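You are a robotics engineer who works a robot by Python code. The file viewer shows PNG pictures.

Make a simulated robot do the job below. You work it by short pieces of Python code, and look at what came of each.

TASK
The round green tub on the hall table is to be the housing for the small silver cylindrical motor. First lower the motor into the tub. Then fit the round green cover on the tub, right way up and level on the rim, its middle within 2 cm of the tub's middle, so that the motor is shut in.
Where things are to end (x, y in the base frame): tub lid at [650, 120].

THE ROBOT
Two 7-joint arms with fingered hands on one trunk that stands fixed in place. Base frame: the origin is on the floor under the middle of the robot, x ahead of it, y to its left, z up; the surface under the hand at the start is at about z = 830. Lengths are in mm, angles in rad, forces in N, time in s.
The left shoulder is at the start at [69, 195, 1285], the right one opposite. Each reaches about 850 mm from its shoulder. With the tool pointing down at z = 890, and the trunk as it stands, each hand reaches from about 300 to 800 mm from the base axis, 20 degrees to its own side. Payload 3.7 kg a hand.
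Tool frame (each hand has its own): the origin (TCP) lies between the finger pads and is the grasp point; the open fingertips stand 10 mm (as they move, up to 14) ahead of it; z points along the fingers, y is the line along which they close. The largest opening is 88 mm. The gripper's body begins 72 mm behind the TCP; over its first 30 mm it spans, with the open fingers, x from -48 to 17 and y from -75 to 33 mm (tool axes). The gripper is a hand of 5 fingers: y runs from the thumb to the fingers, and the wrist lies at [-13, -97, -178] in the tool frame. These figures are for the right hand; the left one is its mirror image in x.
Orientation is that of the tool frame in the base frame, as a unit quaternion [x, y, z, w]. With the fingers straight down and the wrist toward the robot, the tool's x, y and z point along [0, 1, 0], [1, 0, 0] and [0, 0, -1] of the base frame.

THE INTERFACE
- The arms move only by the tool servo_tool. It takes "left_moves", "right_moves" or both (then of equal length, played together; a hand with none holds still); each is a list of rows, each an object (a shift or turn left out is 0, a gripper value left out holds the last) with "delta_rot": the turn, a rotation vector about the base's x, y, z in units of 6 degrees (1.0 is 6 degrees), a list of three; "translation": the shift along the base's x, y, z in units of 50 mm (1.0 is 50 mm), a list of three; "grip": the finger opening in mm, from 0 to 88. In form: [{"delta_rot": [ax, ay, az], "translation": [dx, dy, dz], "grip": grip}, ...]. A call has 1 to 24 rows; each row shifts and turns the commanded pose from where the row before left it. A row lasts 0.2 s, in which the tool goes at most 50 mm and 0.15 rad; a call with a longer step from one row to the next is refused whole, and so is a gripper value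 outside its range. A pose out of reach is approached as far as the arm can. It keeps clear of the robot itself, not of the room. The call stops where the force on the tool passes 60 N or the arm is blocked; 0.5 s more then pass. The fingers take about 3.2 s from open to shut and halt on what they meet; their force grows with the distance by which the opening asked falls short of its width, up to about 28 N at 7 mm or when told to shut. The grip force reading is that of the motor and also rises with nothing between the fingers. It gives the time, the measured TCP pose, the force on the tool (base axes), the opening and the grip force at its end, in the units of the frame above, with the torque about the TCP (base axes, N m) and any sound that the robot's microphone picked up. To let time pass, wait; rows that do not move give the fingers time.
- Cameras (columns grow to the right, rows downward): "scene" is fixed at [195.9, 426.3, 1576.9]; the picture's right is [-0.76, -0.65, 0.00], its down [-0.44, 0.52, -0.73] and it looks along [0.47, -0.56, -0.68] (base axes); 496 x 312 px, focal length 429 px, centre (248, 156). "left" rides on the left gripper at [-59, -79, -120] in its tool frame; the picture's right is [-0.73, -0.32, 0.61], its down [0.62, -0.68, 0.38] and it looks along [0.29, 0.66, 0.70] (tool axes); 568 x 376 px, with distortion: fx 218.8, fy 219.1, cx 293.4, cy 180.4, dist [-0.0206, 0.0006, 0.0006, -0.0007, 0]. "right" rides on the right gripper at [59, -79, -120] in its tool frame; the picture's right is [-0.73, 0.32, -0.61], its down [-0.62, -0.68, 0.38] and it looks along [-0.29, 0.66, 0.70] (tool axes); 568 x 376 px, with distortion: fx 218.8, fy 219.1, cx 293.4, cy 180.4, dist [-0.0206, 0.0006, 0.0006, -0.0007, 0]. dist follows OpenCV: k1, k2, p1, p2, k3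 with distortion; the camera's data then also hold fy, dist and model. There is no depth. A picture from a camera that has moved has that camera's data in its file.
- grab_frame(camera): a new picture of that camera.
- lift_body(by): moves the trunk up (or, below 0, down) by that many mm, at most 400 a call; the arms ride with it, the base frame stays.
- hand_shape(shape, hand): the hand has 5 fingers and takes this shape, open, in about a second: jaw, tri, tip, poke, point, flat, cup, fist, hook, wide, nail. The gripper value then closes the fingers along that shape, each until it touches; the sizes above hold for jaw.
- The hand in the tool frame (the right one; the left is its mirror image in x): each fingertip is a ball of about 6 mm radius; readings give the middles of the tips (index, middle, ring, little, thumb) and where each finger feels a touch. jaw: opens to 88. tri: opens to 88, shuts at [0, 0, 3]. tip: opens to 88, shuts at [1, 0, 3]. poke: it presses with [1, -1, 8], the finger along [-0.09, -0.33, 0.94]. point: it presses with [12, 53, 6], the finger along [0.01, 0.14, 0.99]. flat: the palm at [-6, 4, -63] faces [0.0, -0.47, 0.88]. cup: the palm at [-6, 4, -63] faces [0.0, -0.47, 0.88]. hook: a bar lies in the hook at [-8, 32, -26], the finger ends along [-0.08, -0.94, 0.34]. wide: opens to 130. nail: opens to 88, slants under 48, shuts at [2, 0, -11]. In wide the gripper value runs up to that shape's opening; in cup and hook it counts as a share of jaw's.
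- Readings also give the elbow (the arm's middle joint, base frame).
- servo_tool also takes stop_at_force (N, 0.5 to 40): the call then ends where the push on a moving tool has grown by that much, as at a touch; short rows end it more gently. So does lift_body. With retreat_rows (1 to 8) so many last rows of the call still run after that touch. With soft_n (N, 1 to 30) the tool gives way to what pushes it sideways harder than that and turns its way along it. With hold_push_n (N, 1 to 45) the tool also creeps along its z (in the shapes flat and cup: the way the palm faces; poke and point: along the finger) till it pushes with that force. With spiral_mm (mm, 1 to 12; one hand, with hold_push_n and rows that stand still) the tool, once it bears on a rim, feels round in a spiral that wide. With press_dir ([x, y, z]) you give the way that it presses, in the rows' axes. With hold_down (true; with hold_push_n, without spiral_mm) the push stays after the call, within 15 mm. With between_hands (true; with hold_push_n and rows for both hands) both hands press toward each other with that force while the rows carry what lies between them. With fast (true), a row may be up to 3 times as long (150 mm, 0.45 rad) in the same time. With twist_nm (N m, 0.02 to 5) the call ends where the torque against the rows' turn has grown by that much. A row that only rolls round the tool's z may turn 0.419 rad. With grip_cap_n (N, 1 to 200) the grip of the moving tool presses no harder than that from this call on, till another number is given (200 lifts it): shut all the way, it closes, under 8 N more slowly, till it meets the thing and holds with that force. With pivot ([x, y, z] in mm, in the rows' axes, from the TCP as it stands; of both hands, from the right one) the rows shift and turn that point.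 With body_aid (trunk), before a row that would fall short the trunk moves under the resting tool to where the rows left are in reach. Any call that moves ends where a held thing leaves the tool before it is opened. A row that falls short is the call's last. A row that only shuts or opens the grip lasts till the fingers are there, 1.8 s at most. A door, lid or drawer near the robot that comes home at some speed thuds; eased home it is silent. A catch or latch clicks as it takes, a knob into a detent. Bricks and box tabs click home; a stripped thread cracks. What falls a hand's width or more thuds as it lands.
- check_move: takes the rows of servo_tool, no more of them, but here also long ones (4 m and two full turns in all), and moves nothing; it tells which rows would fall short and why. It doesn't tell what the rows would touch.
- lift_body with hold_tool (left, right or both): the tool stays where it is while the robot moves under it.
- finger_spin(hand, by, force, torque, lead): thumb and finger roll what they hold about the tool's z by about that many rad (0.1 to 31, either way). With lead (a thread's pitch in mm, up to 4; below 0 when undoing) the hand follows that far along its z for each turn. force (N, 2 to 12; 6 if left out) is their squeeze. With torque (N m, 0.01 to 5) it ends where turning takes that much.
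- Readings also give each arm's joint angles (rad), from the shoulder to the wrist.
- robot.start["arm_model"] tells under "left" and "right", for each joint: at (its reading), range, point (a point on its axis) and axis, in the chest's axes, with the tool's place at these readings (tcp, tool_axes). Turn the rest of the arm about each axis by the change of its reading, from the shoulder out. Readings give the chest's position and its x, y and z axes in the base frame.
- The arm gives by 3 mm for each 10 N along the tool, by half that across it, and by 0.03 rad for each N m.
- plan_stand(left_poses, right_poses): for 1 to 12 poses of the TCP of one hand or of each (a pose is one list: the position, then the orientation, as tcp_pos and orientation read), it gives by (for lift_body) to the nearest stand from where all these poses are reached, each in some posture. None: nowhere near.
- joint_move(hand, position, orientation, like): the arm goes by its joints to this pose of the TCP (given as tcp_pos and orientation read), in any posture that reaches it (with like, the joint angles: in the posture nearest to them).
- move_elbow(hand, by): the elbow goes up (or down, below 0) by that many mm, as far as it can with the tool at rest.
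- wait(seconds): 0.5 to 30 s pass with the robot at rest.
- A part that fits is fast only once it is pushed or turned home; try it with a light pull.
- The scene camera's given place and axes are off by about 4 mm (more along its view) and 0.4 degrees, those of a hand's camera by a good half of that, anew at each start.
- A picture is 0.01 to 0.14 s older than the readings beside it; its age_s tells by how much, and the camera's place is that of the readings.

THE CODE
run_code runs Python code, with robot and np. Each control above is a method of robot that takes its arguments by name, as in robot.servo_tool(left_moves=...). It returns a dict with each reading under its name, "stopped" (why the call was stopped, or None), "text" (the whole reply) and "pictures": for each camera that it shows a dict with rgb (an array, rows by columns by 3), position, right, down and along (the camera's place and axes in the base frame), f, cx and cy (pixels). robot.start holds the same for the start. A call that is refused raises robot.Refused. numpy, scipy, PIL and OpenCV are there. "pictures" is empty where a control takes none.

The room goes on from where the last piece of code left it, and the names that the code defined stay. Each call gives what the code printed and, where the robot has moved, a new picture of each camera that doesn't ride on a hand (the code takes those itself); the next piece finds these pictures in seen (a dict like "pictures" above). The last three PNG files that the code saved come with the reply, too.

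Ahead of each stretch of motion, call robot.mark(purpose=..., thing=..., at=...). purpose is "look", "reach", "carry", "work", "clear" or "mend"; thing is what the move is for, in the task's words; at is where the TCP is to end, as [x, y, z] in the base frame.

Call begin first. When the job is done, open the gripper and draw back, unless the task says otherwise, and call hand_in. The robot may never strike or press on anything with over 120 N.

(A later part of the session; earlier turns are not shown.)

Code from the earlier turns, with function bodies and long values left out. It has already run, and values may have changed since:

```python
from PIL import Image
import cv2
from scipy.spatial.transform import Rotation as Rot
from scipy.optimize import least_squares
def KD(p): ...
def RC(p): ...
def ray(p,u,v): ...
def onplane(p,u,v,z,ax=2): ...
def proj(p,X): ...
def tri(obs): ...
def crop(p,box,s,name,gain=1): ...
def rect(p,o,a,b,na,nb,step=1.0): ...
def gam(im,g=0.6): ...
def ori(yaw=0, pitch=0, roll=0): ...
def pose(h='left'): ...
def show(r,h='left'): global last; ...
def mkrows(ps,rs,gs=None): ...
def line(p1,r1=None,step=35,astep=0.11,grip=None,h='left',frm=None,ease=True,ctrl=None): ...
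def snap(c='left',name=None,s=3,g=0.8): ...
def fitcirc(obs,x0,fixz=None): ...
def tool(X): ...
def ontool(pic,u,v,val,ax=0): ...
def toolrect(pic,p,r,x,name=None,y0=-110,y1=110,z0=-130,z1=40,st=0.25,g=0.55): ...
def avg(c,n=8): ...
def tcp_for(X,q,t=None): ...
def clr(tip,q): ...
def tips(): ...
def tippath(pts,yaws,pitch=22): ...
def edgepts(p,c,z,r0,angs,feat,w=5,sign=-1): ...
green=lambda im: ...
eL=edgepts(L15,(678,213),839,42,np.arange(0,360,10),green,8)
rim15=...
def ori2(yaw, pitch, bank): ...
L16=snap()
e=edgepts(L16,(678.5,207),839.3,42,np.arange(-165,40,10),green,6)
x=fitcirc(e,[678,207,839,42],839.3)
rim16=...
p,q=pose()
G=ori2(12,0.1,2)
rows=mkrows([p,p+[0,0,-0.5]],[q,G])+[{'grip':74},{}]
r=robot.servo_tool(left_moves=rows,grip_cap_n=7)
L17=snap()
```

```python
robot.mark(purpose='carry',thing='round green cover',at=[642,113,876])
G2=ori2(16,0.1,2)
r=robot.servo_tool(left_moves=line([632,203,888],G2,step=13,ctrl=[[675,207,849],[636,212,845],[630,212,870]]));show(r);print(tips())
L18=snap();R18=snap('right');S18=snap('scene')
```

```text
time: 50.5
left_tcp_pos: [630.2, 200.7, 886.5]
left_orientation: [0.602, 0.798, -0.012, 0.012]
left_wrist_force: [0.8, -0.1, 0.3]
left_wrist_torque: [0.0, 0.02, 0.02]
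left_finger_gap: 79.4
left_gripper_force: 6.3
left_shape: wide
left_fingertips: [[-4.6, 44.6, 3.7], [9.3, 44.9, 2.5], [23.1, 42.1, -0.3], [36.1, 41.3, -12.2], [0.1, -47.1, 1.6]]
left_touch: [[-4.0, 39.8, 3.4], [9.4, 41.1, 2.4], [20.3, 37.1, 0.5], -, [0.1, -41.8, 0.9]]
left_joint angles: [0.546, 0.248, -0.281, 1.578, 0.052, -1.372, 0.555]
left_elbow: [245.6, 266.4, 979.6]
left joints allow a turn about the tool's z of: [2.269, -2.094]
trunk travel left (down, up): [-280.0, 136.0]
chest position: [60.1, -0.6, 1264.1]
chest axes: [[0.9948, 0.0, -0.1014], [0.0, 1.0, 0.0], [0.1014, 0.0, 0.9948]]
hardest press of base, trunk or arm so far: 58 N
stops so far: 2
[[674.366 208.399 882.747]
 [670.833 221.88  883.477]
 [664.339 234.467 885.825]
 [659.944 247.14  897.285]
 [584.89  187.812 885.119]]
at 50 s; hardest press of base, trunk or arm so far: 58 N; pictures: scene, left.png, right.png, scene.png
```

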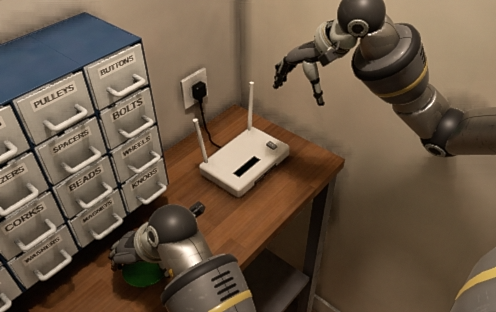

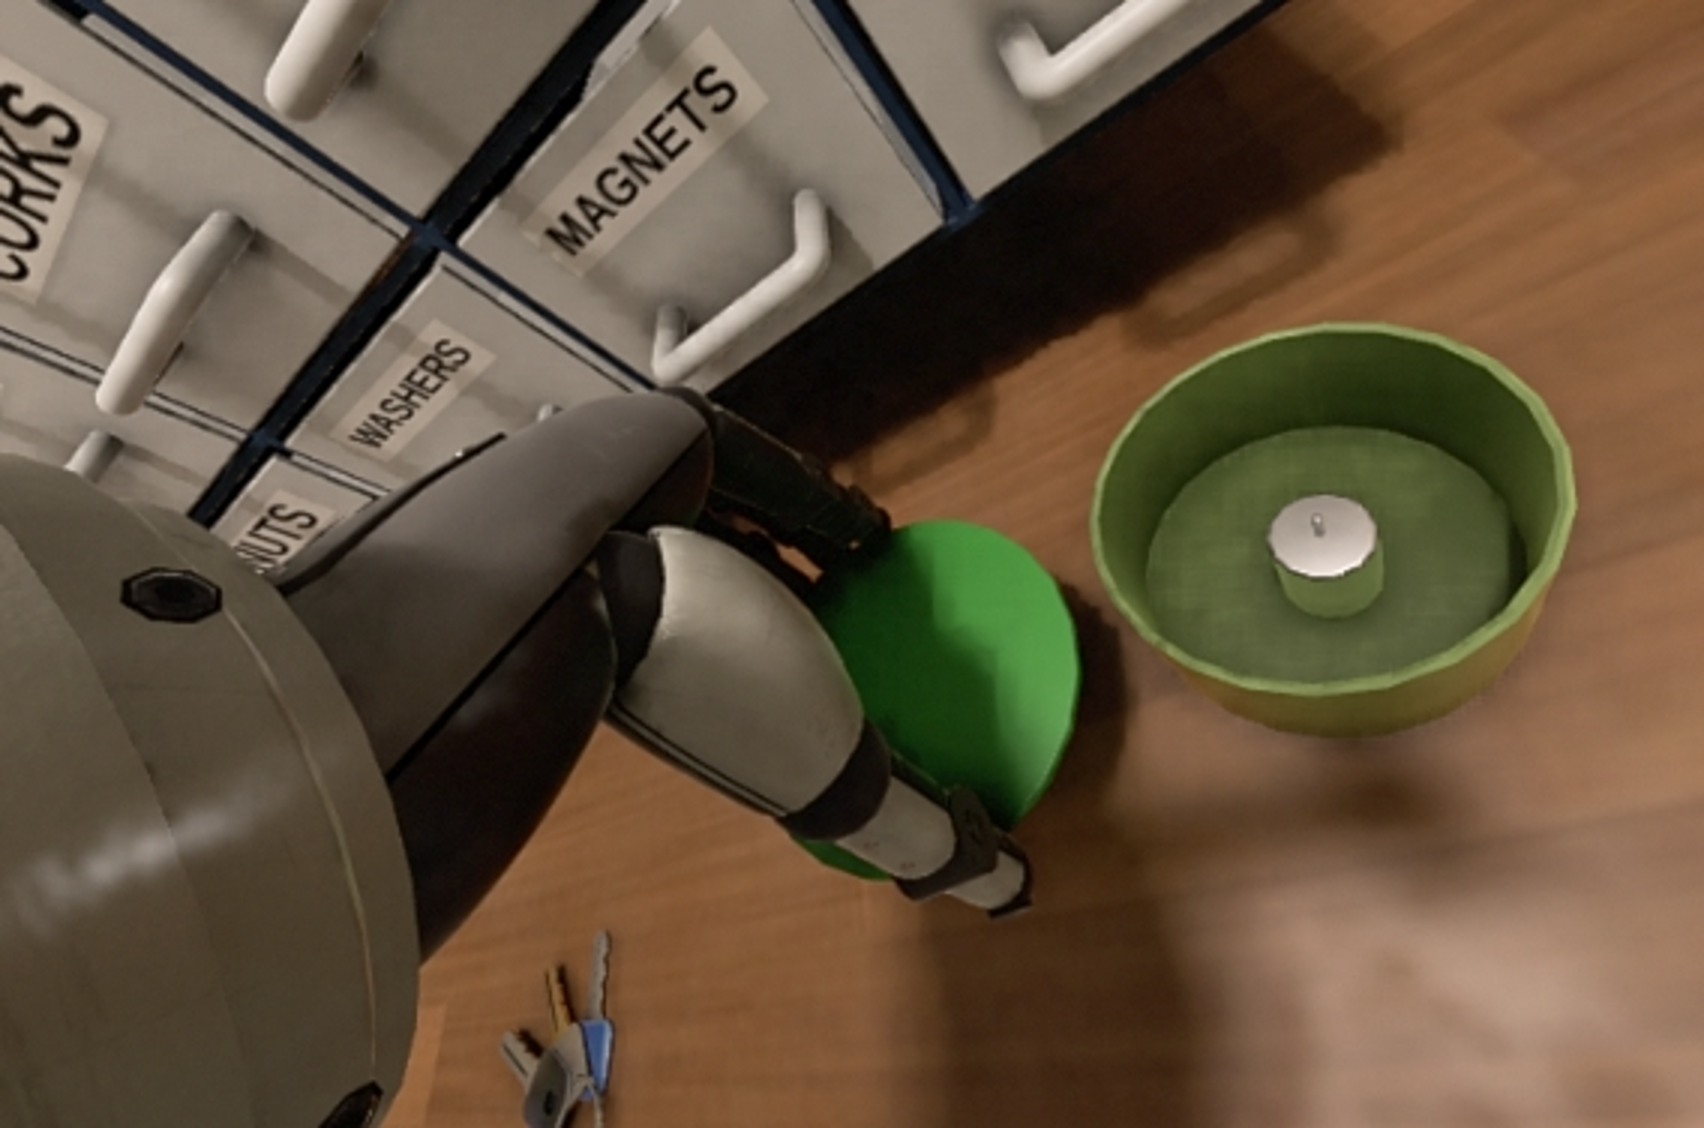

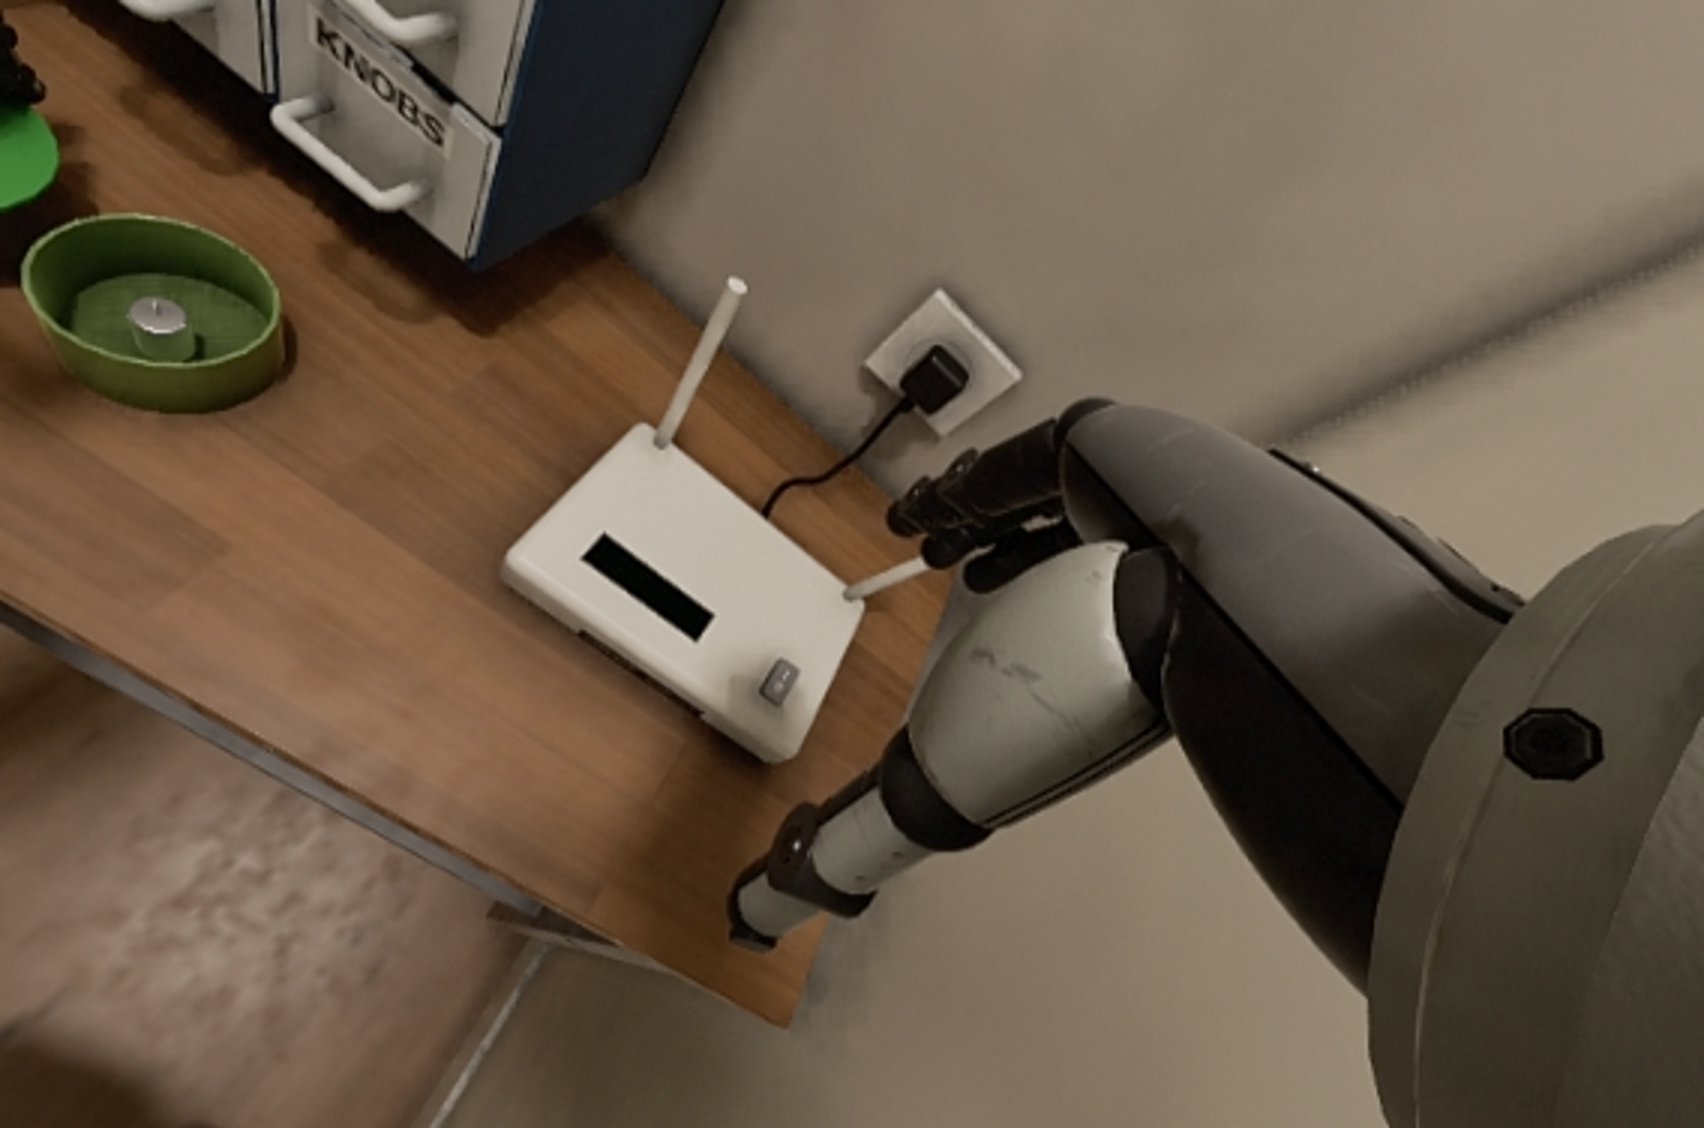

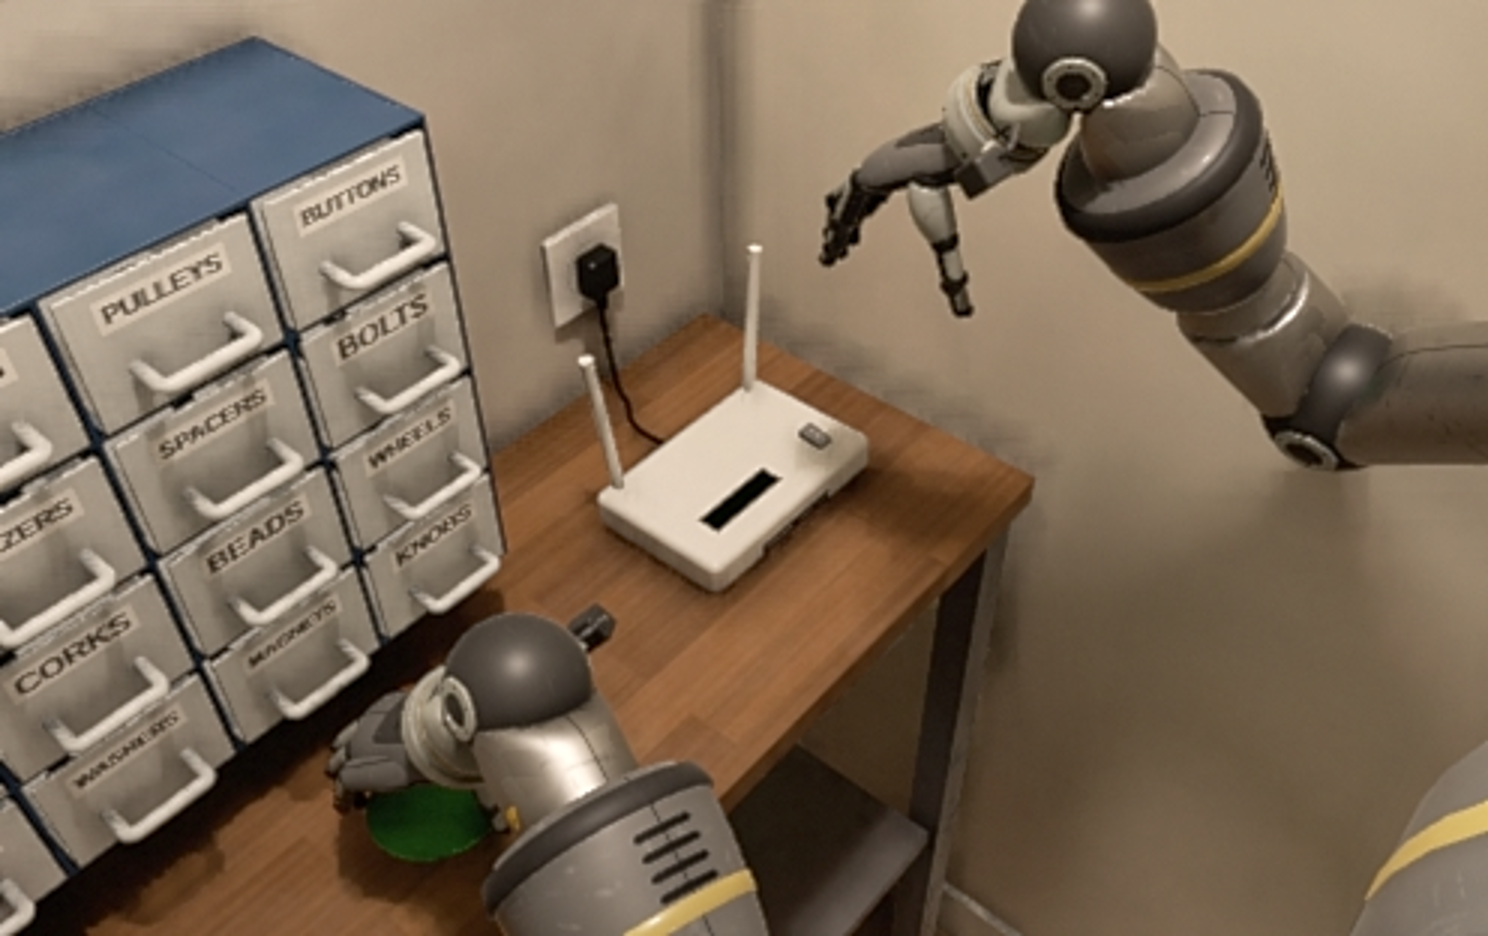

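```python
L18=avg('left',5);R18=avg('right',5)
def fit5(obs,x0,r=42.5,contacts=None,wc=1.0):
    def f(x):
        n=np.array([-x[3],-x[4],1]);n/=np.linalg.norm(n);c=x[:3];res=[]
        for p,u,v in obs:
            d=ray(p,u,v);o=np.array(p['position']);X=o+d*((c-o)@n)/(d@n);res.append(np.linalg.norm(X-c)-r)
        if contacts is not None: res+=[wc*((X-c)@n+1.0) for X in contacts]
        return res
    s=least_squares(f,x0,x_scale=[1,1,1,.02,.02]);return s.x,np.sqrt(np.mean(s.fun**2))
def overlay(p,es,name,box,s=6):
    im=np.array(crop(p,box,s,name,1.6))
    for _,u,v in es: cv2.circle(im,(int((u-box[0])*s),int((v-box[1])*s)),2,(255,0,0),-1)
    Image.fromarray(im).save(name)
angs=np.r_[np.arange(-155,-15,5),np.arange(135,156,5)]
e17=edgepts(L17,(677.5,207),838.7,42.4,angs+12,green,5)
e18=edgepts(L18,(629,201),885,42.4,angs+16,green,6)
eR18=edgepts(R18,(629,203),884,42.4,np.arange(-85,-5,8),green,8)
overlay(L18,e18,'a.png',(250,150,380,310));overlay(R18,eR18,'b.png',(0,10,60,90),10)
print('on table',fit5(e17,[677,207,839,0,0]))
p,q=pose();ct=p+q.apply([[-4.0,39.8,3.4],[9.4,41.1,2.4],[20.3,37.1,0.5],[0.1,-41.8,0.9]])
print('L',fit5(e18,[629,201,885,0,0]));print('L+c',fit5(e18,[629,201,885,0,0],contacts=ct));print('L+R',fit5(e18+eR18,[629,201,885,0,0],contacts=ct))
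rim18=[(L18,u/3,v/3) for u,v in[(1096,530),(1115,462),(1175,392),(1260,342),(1355,327),(1440,342),(1520,390),(1562,460),(1565,530),(1530,595),(1460,655),(1370,685),(1280,687),(1190,660),(1120,600)]]
for z in(871,872.5):print(z,fitcirc(rim18,[640,115,872,40],z)[0])
print(fitcirc(rim18+rim16+rim15,[640,115,872,40])[0])
```

```text
on table (array([676.321, 207.546, 839.487,   0.011,   0.005]), np.float64(0.21001429297634835))
L (array([627.437, 203.935, 882.676,  -0.011,   0.027]), np.float64(0.3868011122832922))
L+c (array([627.228, 203.453, 885.567,  -0.056,   0.088]), np.float64(0.4504532216281717))
L+R (array([625.362, 203.148, 885.49 ,  -0.01 ,  -0.021]), np.float64(0.9292615993787463))
871 [640.725 113.346 872.     39.503]
872.5 [ 639.946  113.5   -216.488   39.071]
[640.668 113.179 872.325  39.577]
at 50 s; hardest press of base, trunk or arm so far: 58 N; pictures: a.png, b.png
```

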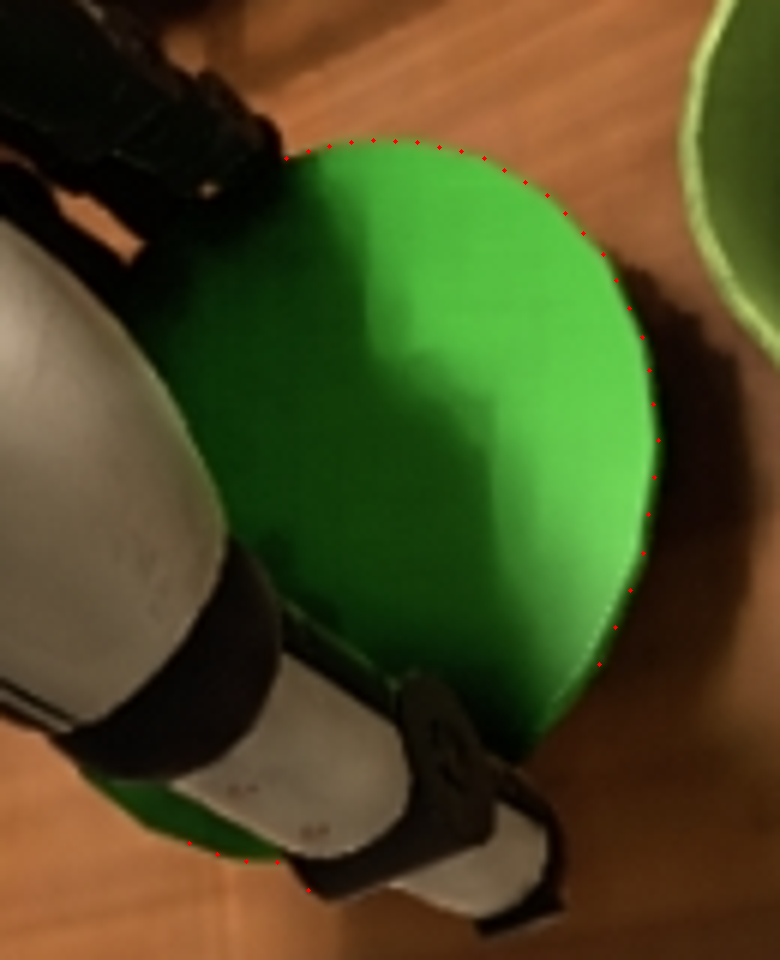

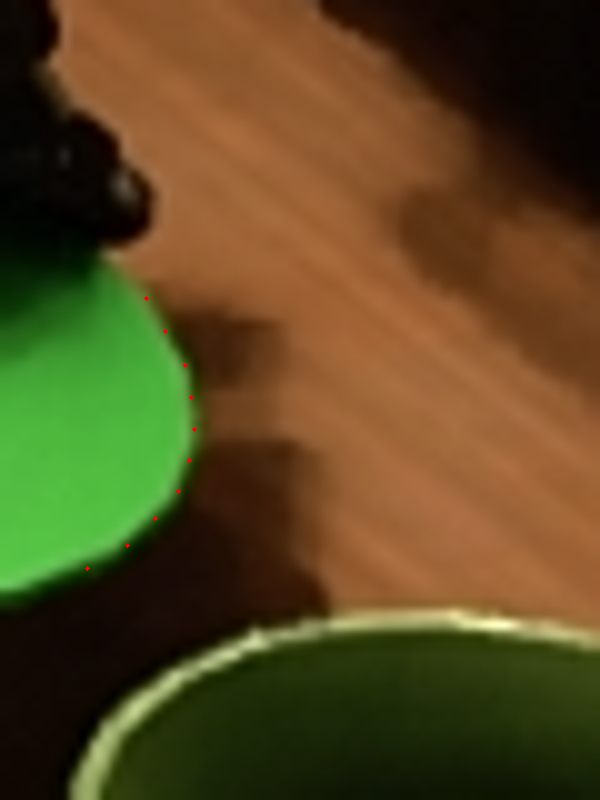

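```python
def intool(pic,p,q):
    d=dict(pic);d['position']=q.inv().apply(np.array(pic['position'])-p)*[1,-1,-1]
    for k in('right','down','along'):d[k]=q.inv().apply(pic[k])*[1,-1,-1]
    return d   # frame: x=tool x, y=-tool y, z=-tool z (up)
T17=intool(L17,np.array([678.5,206.2,839.2]),Rot.from_quat([0.63,0.776,-0.011,0.015]));T18=intool(L18,*pose())
for k in('position','right','down','along'):T17[k]=T18[k]
angs=np.r_[np.arange(125,250,5),np.arange(33,56,3)]
a17=edgepts(T17,(1,2),0,42.4,angs,green,5);a18=edgepts(T18,(1,2),0,42.4,np.r_[np.arange(125,250,5),np.arange(27,56,3)],green,7)
overlay(L17,a17,'a.png',(250,150,380,310));overlay(L18,a18,'b.png',(250,150,380,310))
x17=fit5(a17,[1,2,0,0,0]);x18=fit5(a18,[1,2,0,0,0]);print(x17,x18)
ct=np.array([[-4.0,39.8,3.4],[9.4,41.1,2.4],[20.3,37.1,0.5],[0.1,-41.8,0.9]])*[1,-1,-1]
print(np.linalg.lstsq(np.c_[np.ones(4),ct[:,:2]],ct[:,2],rcond=None)[0])
print(fit5(a18,[1,2,0,0,0],contacts=ct,wc=0.5))
```

```text
(array([ 3.547,  1.185, -1.673,  0.045, -0.   ]), np.float64(0.11647514505230341)) (array([ 3.878,  1.097, -2.547,  0.137,  0.006]), np.float64(0.11006236728919672))
[-2.029  0.115  0.027]
(array([ 3.614,  1.05 , -1.651,  0.163,  0.018]), np.float64(0.2343464308268354))
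at 50 s; hardest press of base, trunk or arm so far: 58 N; pictures: a.png, b.png
```

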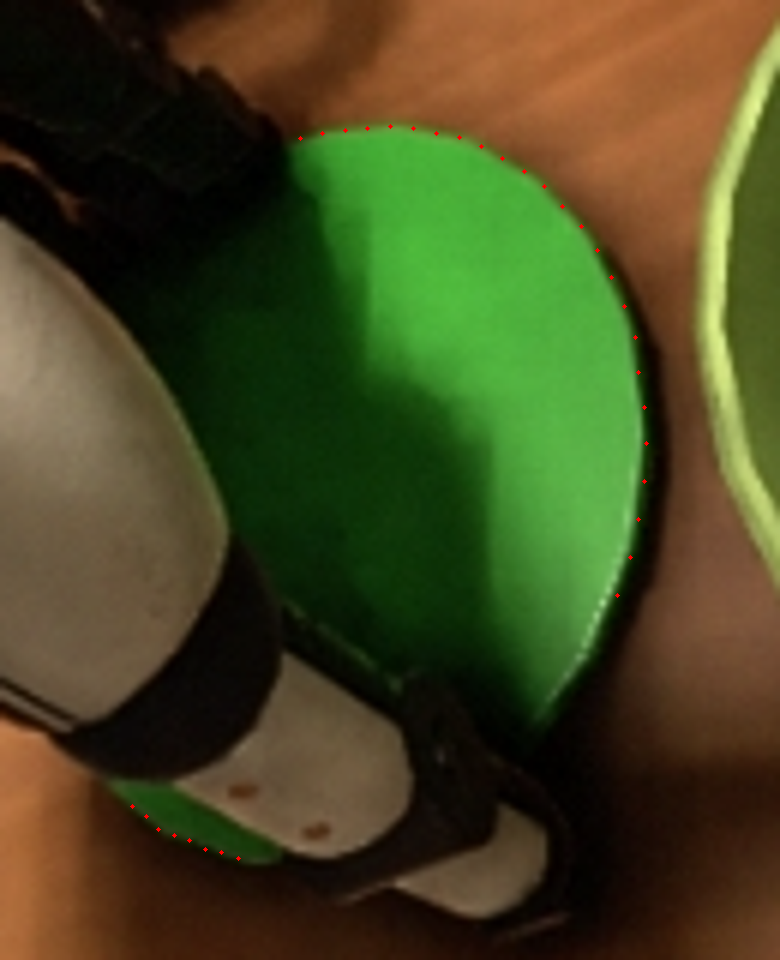

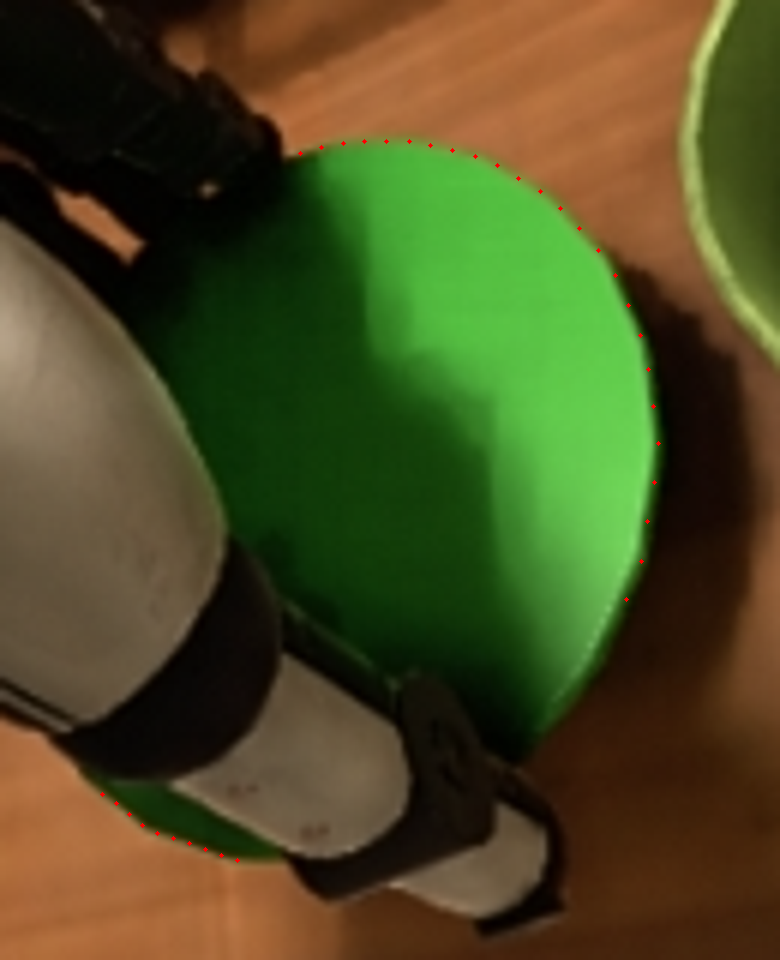

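```python
cT=np.array([3.6,-1.2,2.3]);G3=ori2(16,0.3,7.3)
tub=np.array([640.7,113.2])
hov=tcp_for([*tub,886],G3,cT);print(hov)
r=robot.servo_tool(left_moves=line(hov,G3,step=16,ctrl=[[631,196,902],[640,120,900]]));show(r);print(tips())
L19=snap();R19=snap('right');S19=snap('scene')
```

```text
[642.745 110.377 888.745]
time: 52.6
left_tcp_pos: [644.9, 111.0, 889.3]
left_orientation: [0.601, 0.797, -0.035, 0.054]
left_wrist_force: [1.3, -0.6, 0.4]
left_wrist_torque: [-0.02, -0.01, -0.02]
left_finger_gap: 81.2
left_gripper_force: 7.5
left_shape: wide
left_fingertips: [[-4.7, 45.8, 4.0], [9.1, 45.7, 2.8], [22.2, 43.0, -0.7], [36.1, 41.3, -12.2], [0.0, -45.8, 2.7]]
left_touch: [[-3.3, 41.2, 1.7], [9.2, 41.7, 3.5], [21.3, 38.3, 0.6], -, [1.3, -40.7, 2.9]]
left_joint angles: [0.649, 0.227, -0.525, 1.508, 0.082, -1.33, 0.827]
left_elbow: [270.4, 256.8, 996.8]
left joints allow a turn about the tool's z of: [2.269, -1.745]
trunk travel left (down, up): [-280.0, 136.0]
chest position: [59.8, -0.6, 1264.4]
chest axes: [[0.9949, 0.0, -0.1007], [0.0, 1.0, 0.0], [0.1007, 0.0, 0.9949]]
hardest press of base, trunk or arm so far: 58 N
stops so far: 2
[[690.38  118.655 886.352]
 [686.475 131.933 885.774]
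 [680.161 144.105 887.543]
 [674.238 158.28  897.152]
 [600.994  98.054 886.205]]
at 53 s; hardest press of base, trunk or arm so far: 58 N; pictures: scene, left.png, right.png, scene.png
```

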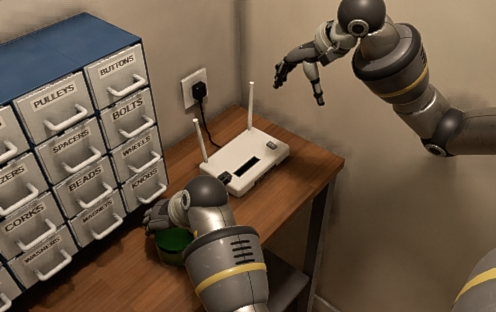

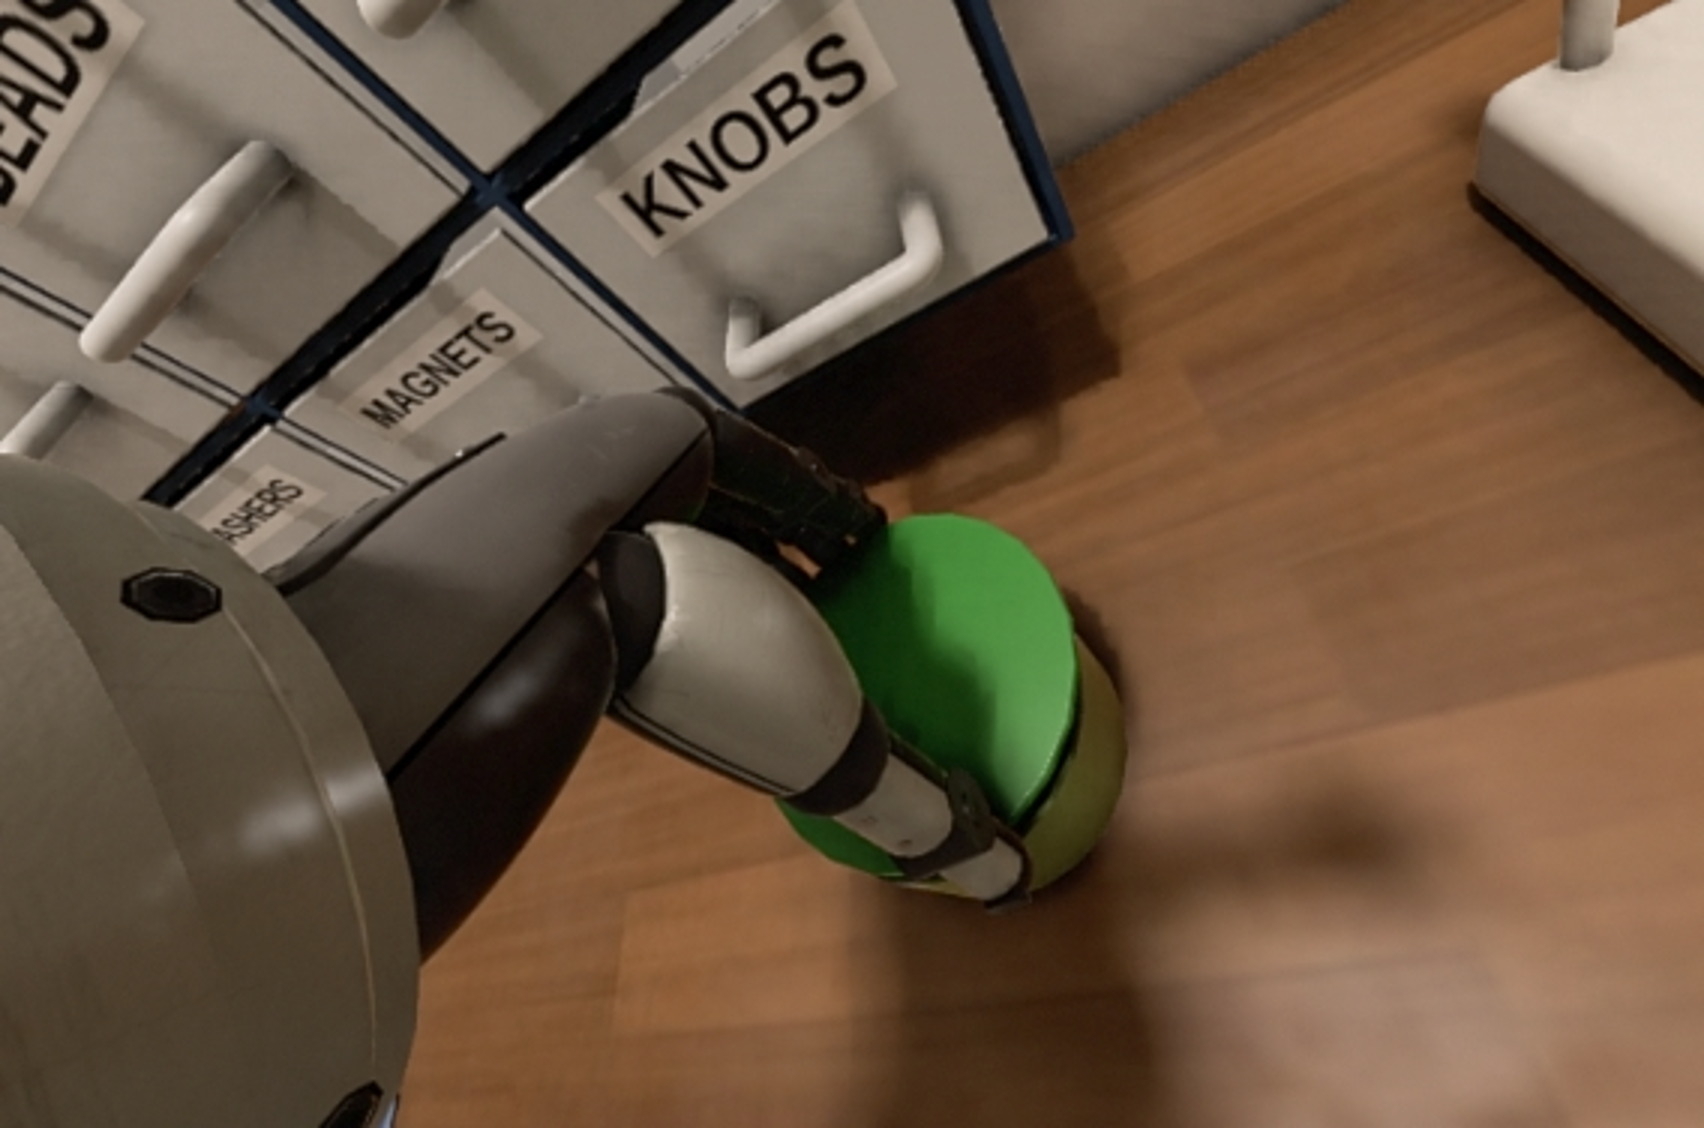

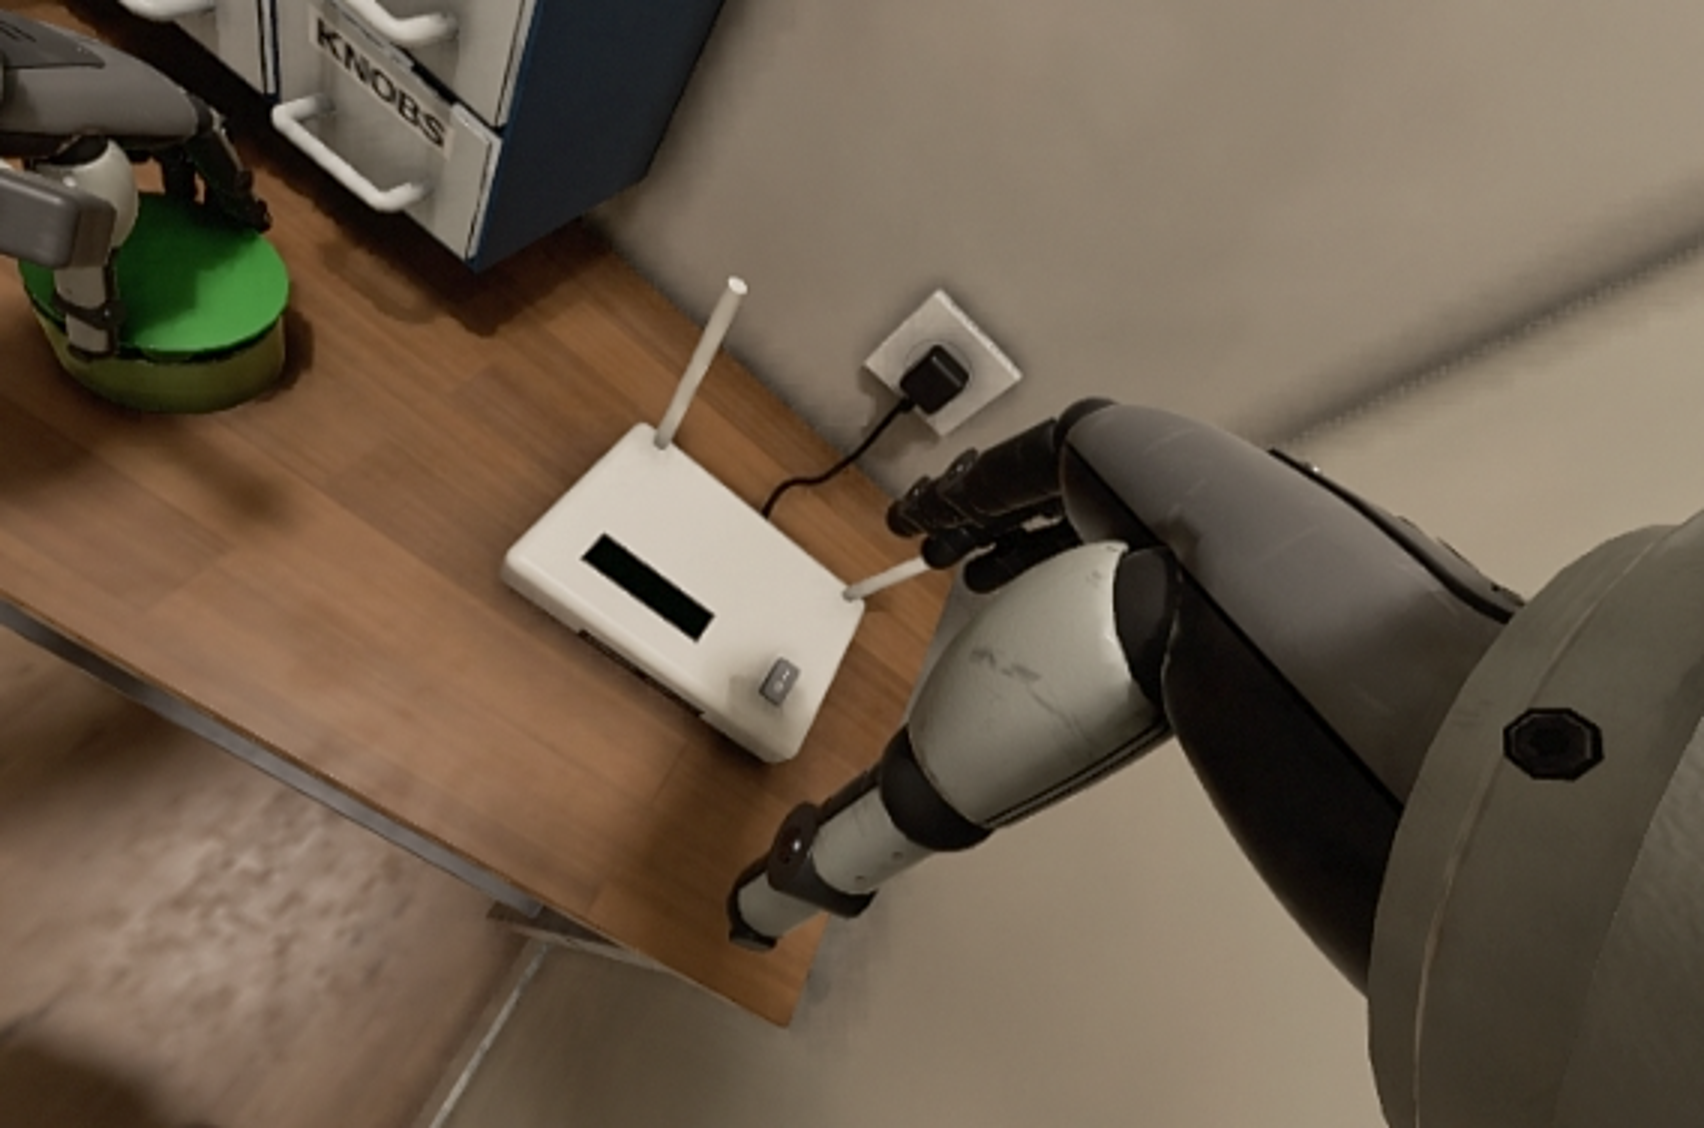

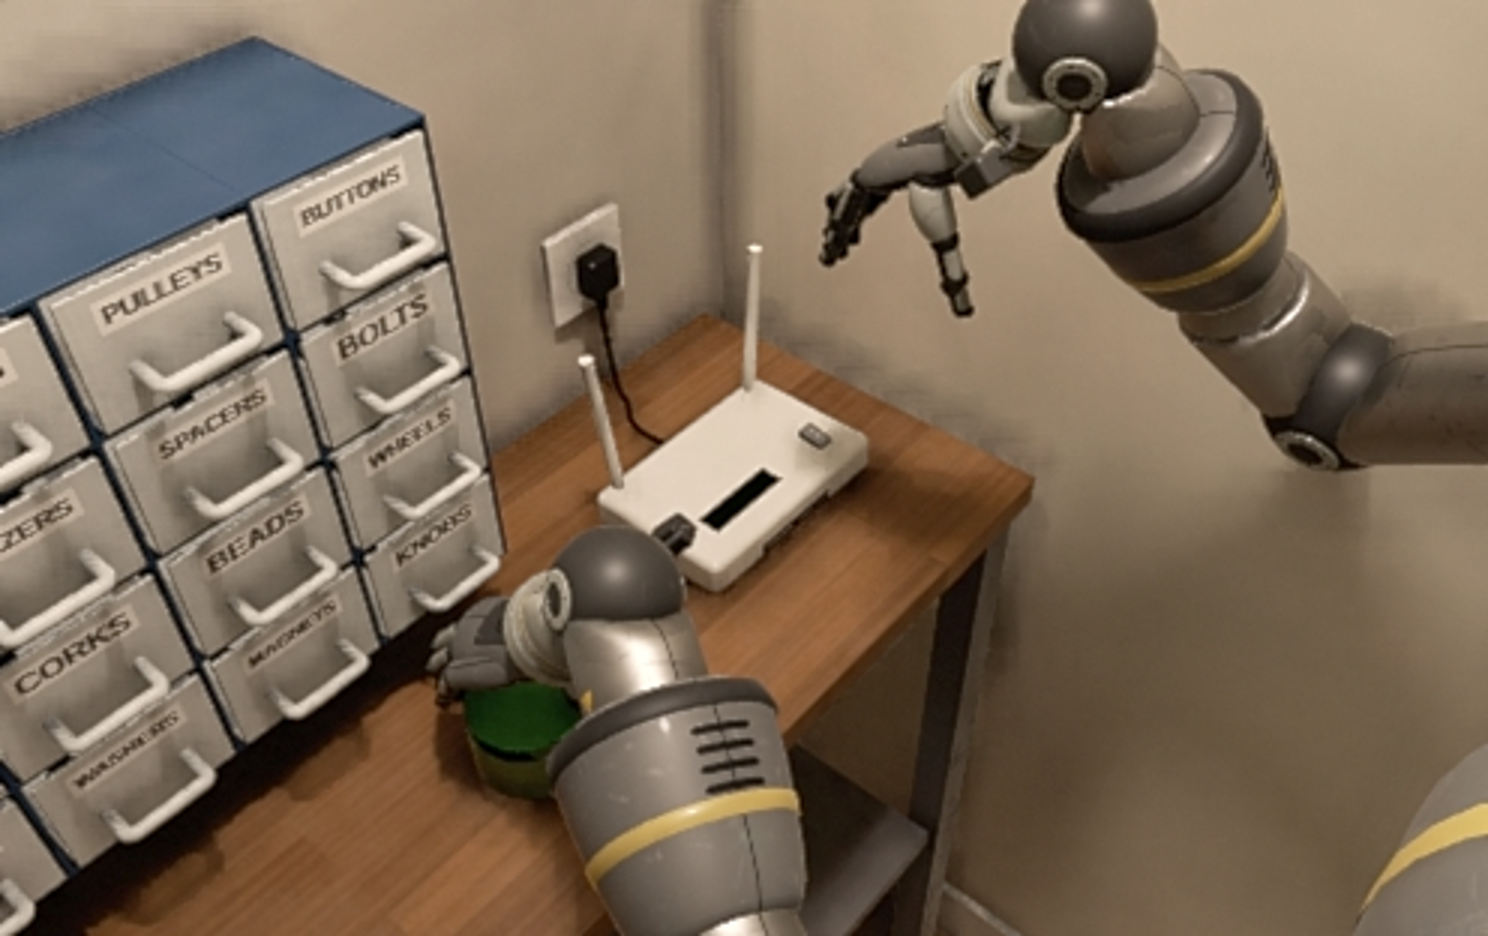

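```python
def lidpose(Lp,name='a.png'):
    p,q=pose();T=intool(Lp,p,q)
    a=edgepts(T,(3.5,0),-2,42.4,np.r_[np.arange(130,250,5),np.arange(22,56,3)],green,6)
    x,e=fit5(a,[3,1,-2,0.13,0])
    c=p+q.apply(x[:3]*[1,-1,-1]);n=q.apply(np.array([-x[3],-x[4],1])*[1,-1,-1]);n/=np.linalg.norm(n)
    print('in tool',x,e,'base',c,'normal',n);return c,n,a
L19=avg('left',5)
c,n,a=lidpose(L19)
def circ(p,c,z,r,angs=np.arange(0,360,6)):
    a=np.radians(angs);return [(p,*uv) for uv in proj(p,np.c_[c[0]+r*np.cos(a),c[1]+r*np.sin(a),np.full(len(a),z)])]
# tub's foot in the previous picture and now
gb=lambda im:(im[...,1]-0.8*im[...,0])/(im.sum(-1)+30)
f18=edgepts(L18,tub,831,40.5,np.arange(140,215,5),gb,5);f19=edgepts(L19,tub,831,40.5,np.arange(195,275,5),gb,5)
print([round(np.linalg.norm(onplane(*o,831)[:2]-tub),1) for o in f18]);print([round(np.linalg.norm(onplane(*o,831)[:2]-tub),1) for o in f19])
overlay(L19,a+circ(L19,tub,831,40.7)+circ(L19,tub,872,40.7),'a.png',(250,150,390,310),8)
R19=avg('right',5)
eR=edgepts(R19,c[:2],c[2],42.4,np.r_[np.arange(-140,-5,6),np.arange(125,150,5)],green,6)
print(fitcirc(eR,[640,115,886,42],c[2])[0]);overlay(R19,eR,'b.png',(0,50,120,150),8)
```

```text
in tool [ 3.328 -0.21  -1.941  0.109 -0.02 ] 0.11650882125090546 base [644.281 113.998 886.951] normal [-0.034  0.011  0.999]
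[np.float64(39.7), np.float64(39.9), np.float64(39.7), np.float64(39.7), np.float64(39.9), np.float64(39.8), np.float64(39.9), np.float64(40.0), np.float64(39.5), np.float64(39.4), np.float64(39.6), np.float64(39.6), np.float64(39.7), np.float64(40.3), np.float64(40.2)]
[np.float64(38.9), np.float64(38.6), np.float64(38.6), np.float64(38.3), np.float64(38.2), np.float64(37.4), np.float64(37.3), np.float64(36.8), np.float64(36.9), np.float64(36.7), np.float64(36.6), np.float64(36.5), np.float64(36.9), np.float64(36.6), np.float64(36.9), np.float64(37.1)]
[642.588 115.339 894.219  42.041]
at 53 s; hardest press of base, trunk or arm so far: 58 N; pictures: a.png, b.png
```

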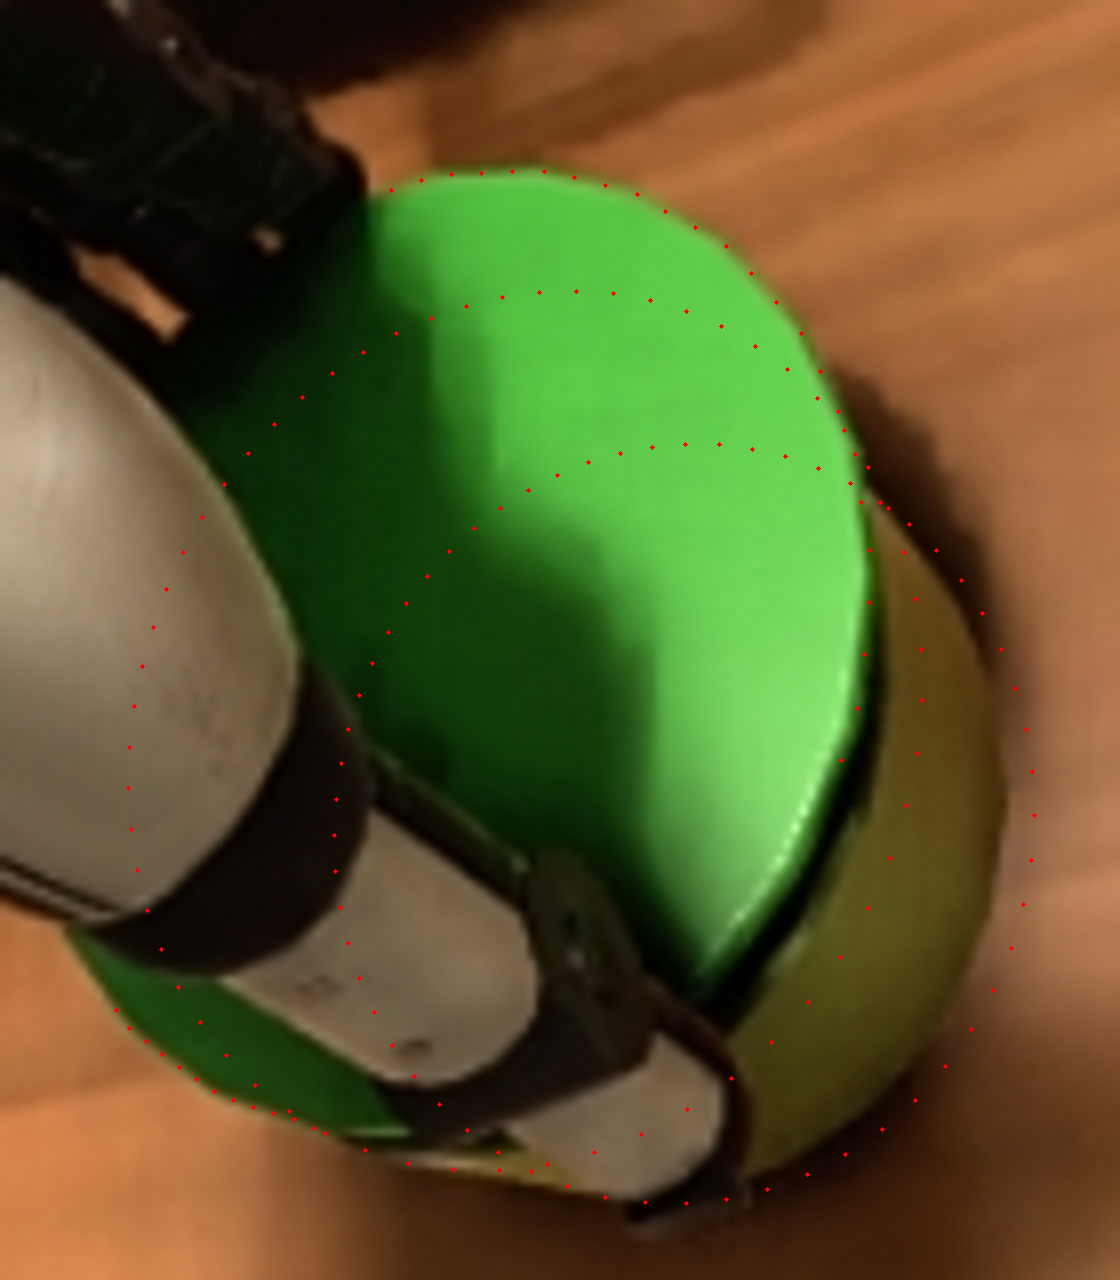

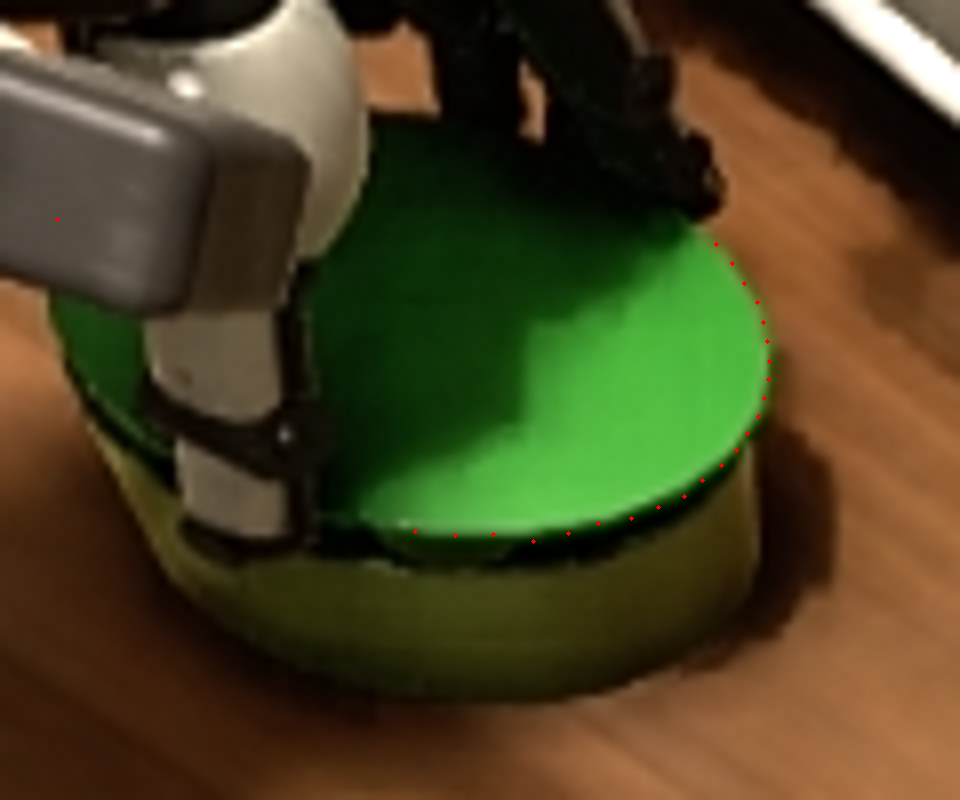

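```python
def tubpose(Lp,c0):
    f=edgepts(Lp,c0,831,40,np.arange(195,275,4),gb,5)
    P_=np.array([onplane(*o,831)[:2] for o in f])
    s=least_squares(lambda x:np.linalg.norm(P_-x,axis=1)-40.0,c0);return s.x,np.sqrt(np.mean(s.fun**2)),f
print(tubpose(L19,[642,116])[:2])
p,q=pose();q1=Rot.from_euler('y',1.2,degrees=True)*q
r=robot.servo_tool(left_moves=line(p+[-2.2,1.8,-5.5],q1,step=3,ease=False),stop_at_force=2.5);show(r)
L20=avg('left',5);R20=avg('right',5)
c,n,a=lidpose(L20);t,e,f=tubpose(L20,[642,116]);print('tub',t,e)
eR=edgepts(R20,c[:2],c[2],42.4,np.arange(-140,-5,6),green,6)
print(fitcirc(eR,[640,115,886,42],c[2])[0])
overlay(L20,a+f,'a.png',(250,150,390,310),8);overlay(R20,eR,'b.png',(0,50,120,150),8);crop(avg('scene',4),(130,190,220,280),10,'c.png',2)
```

```text
(array([641.073, 116.339]), np.float64(0.45673901422968005))
time: 53.5
left_tcp_pos: [642.9, 113.7, 883.2]
left_orientation: [0.601, 0.797, -0.042, 0.044]
left_wrist_force: [0.2, -0.3, -0.4]
left_wrist_torque: [-0.04, 0.0, -0.02]
left_finger_gap: 79.1
left_gripper_force: 6.8
left_shape: wide
left_fingertips: [[-5.3, 44.8, 3.3], [9.1, 45.7, 2.8], [22.7, 42.1, 0.3], [36.1, 41.3, -12.2], [0.0, -45.8, 2.7]]
left_touch: [[-5.3, 41.4, 0.6], [8.6, 41.4, 2.9], [20.8, 38.3, -0.5], -, [0.6, -41.2, 1.7]]
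left_joint angles: [0.648, 0.229, -0.522, 1.496, 0.094, -1.337, 0.819]
left_elbow: [272.4, 256.3, 998.3]
left joints allow a turn about the tool's z of: [2.094, -1.745]
trunk travel left (down, up): [-280.0, 136.0]
chest position: [60.0, -0.6, 1264.4]
chest axes: [[0.9949, 0.0, -0.1009], [0.0, 1.0, 0.0], [0.1009, 0.0, 0.9949]]
hardest press of base, trunk or arm so far: 58 N
stops so far: 2
in tool [ 2.617  0.272 -2.066  0.09  -0.019] 0.12449990844006313 base [641.962 115.875 880.837] normal [-0.013  0.029  0.999]
tub [641.109 115.835] 0.39444938113637484
[ 640.021  120.043 -213.802   42.991]
at 54 s; hardest press of base, trunk or arm so far: 58 N; pictures: scene, a.png, b.png, c.png
```

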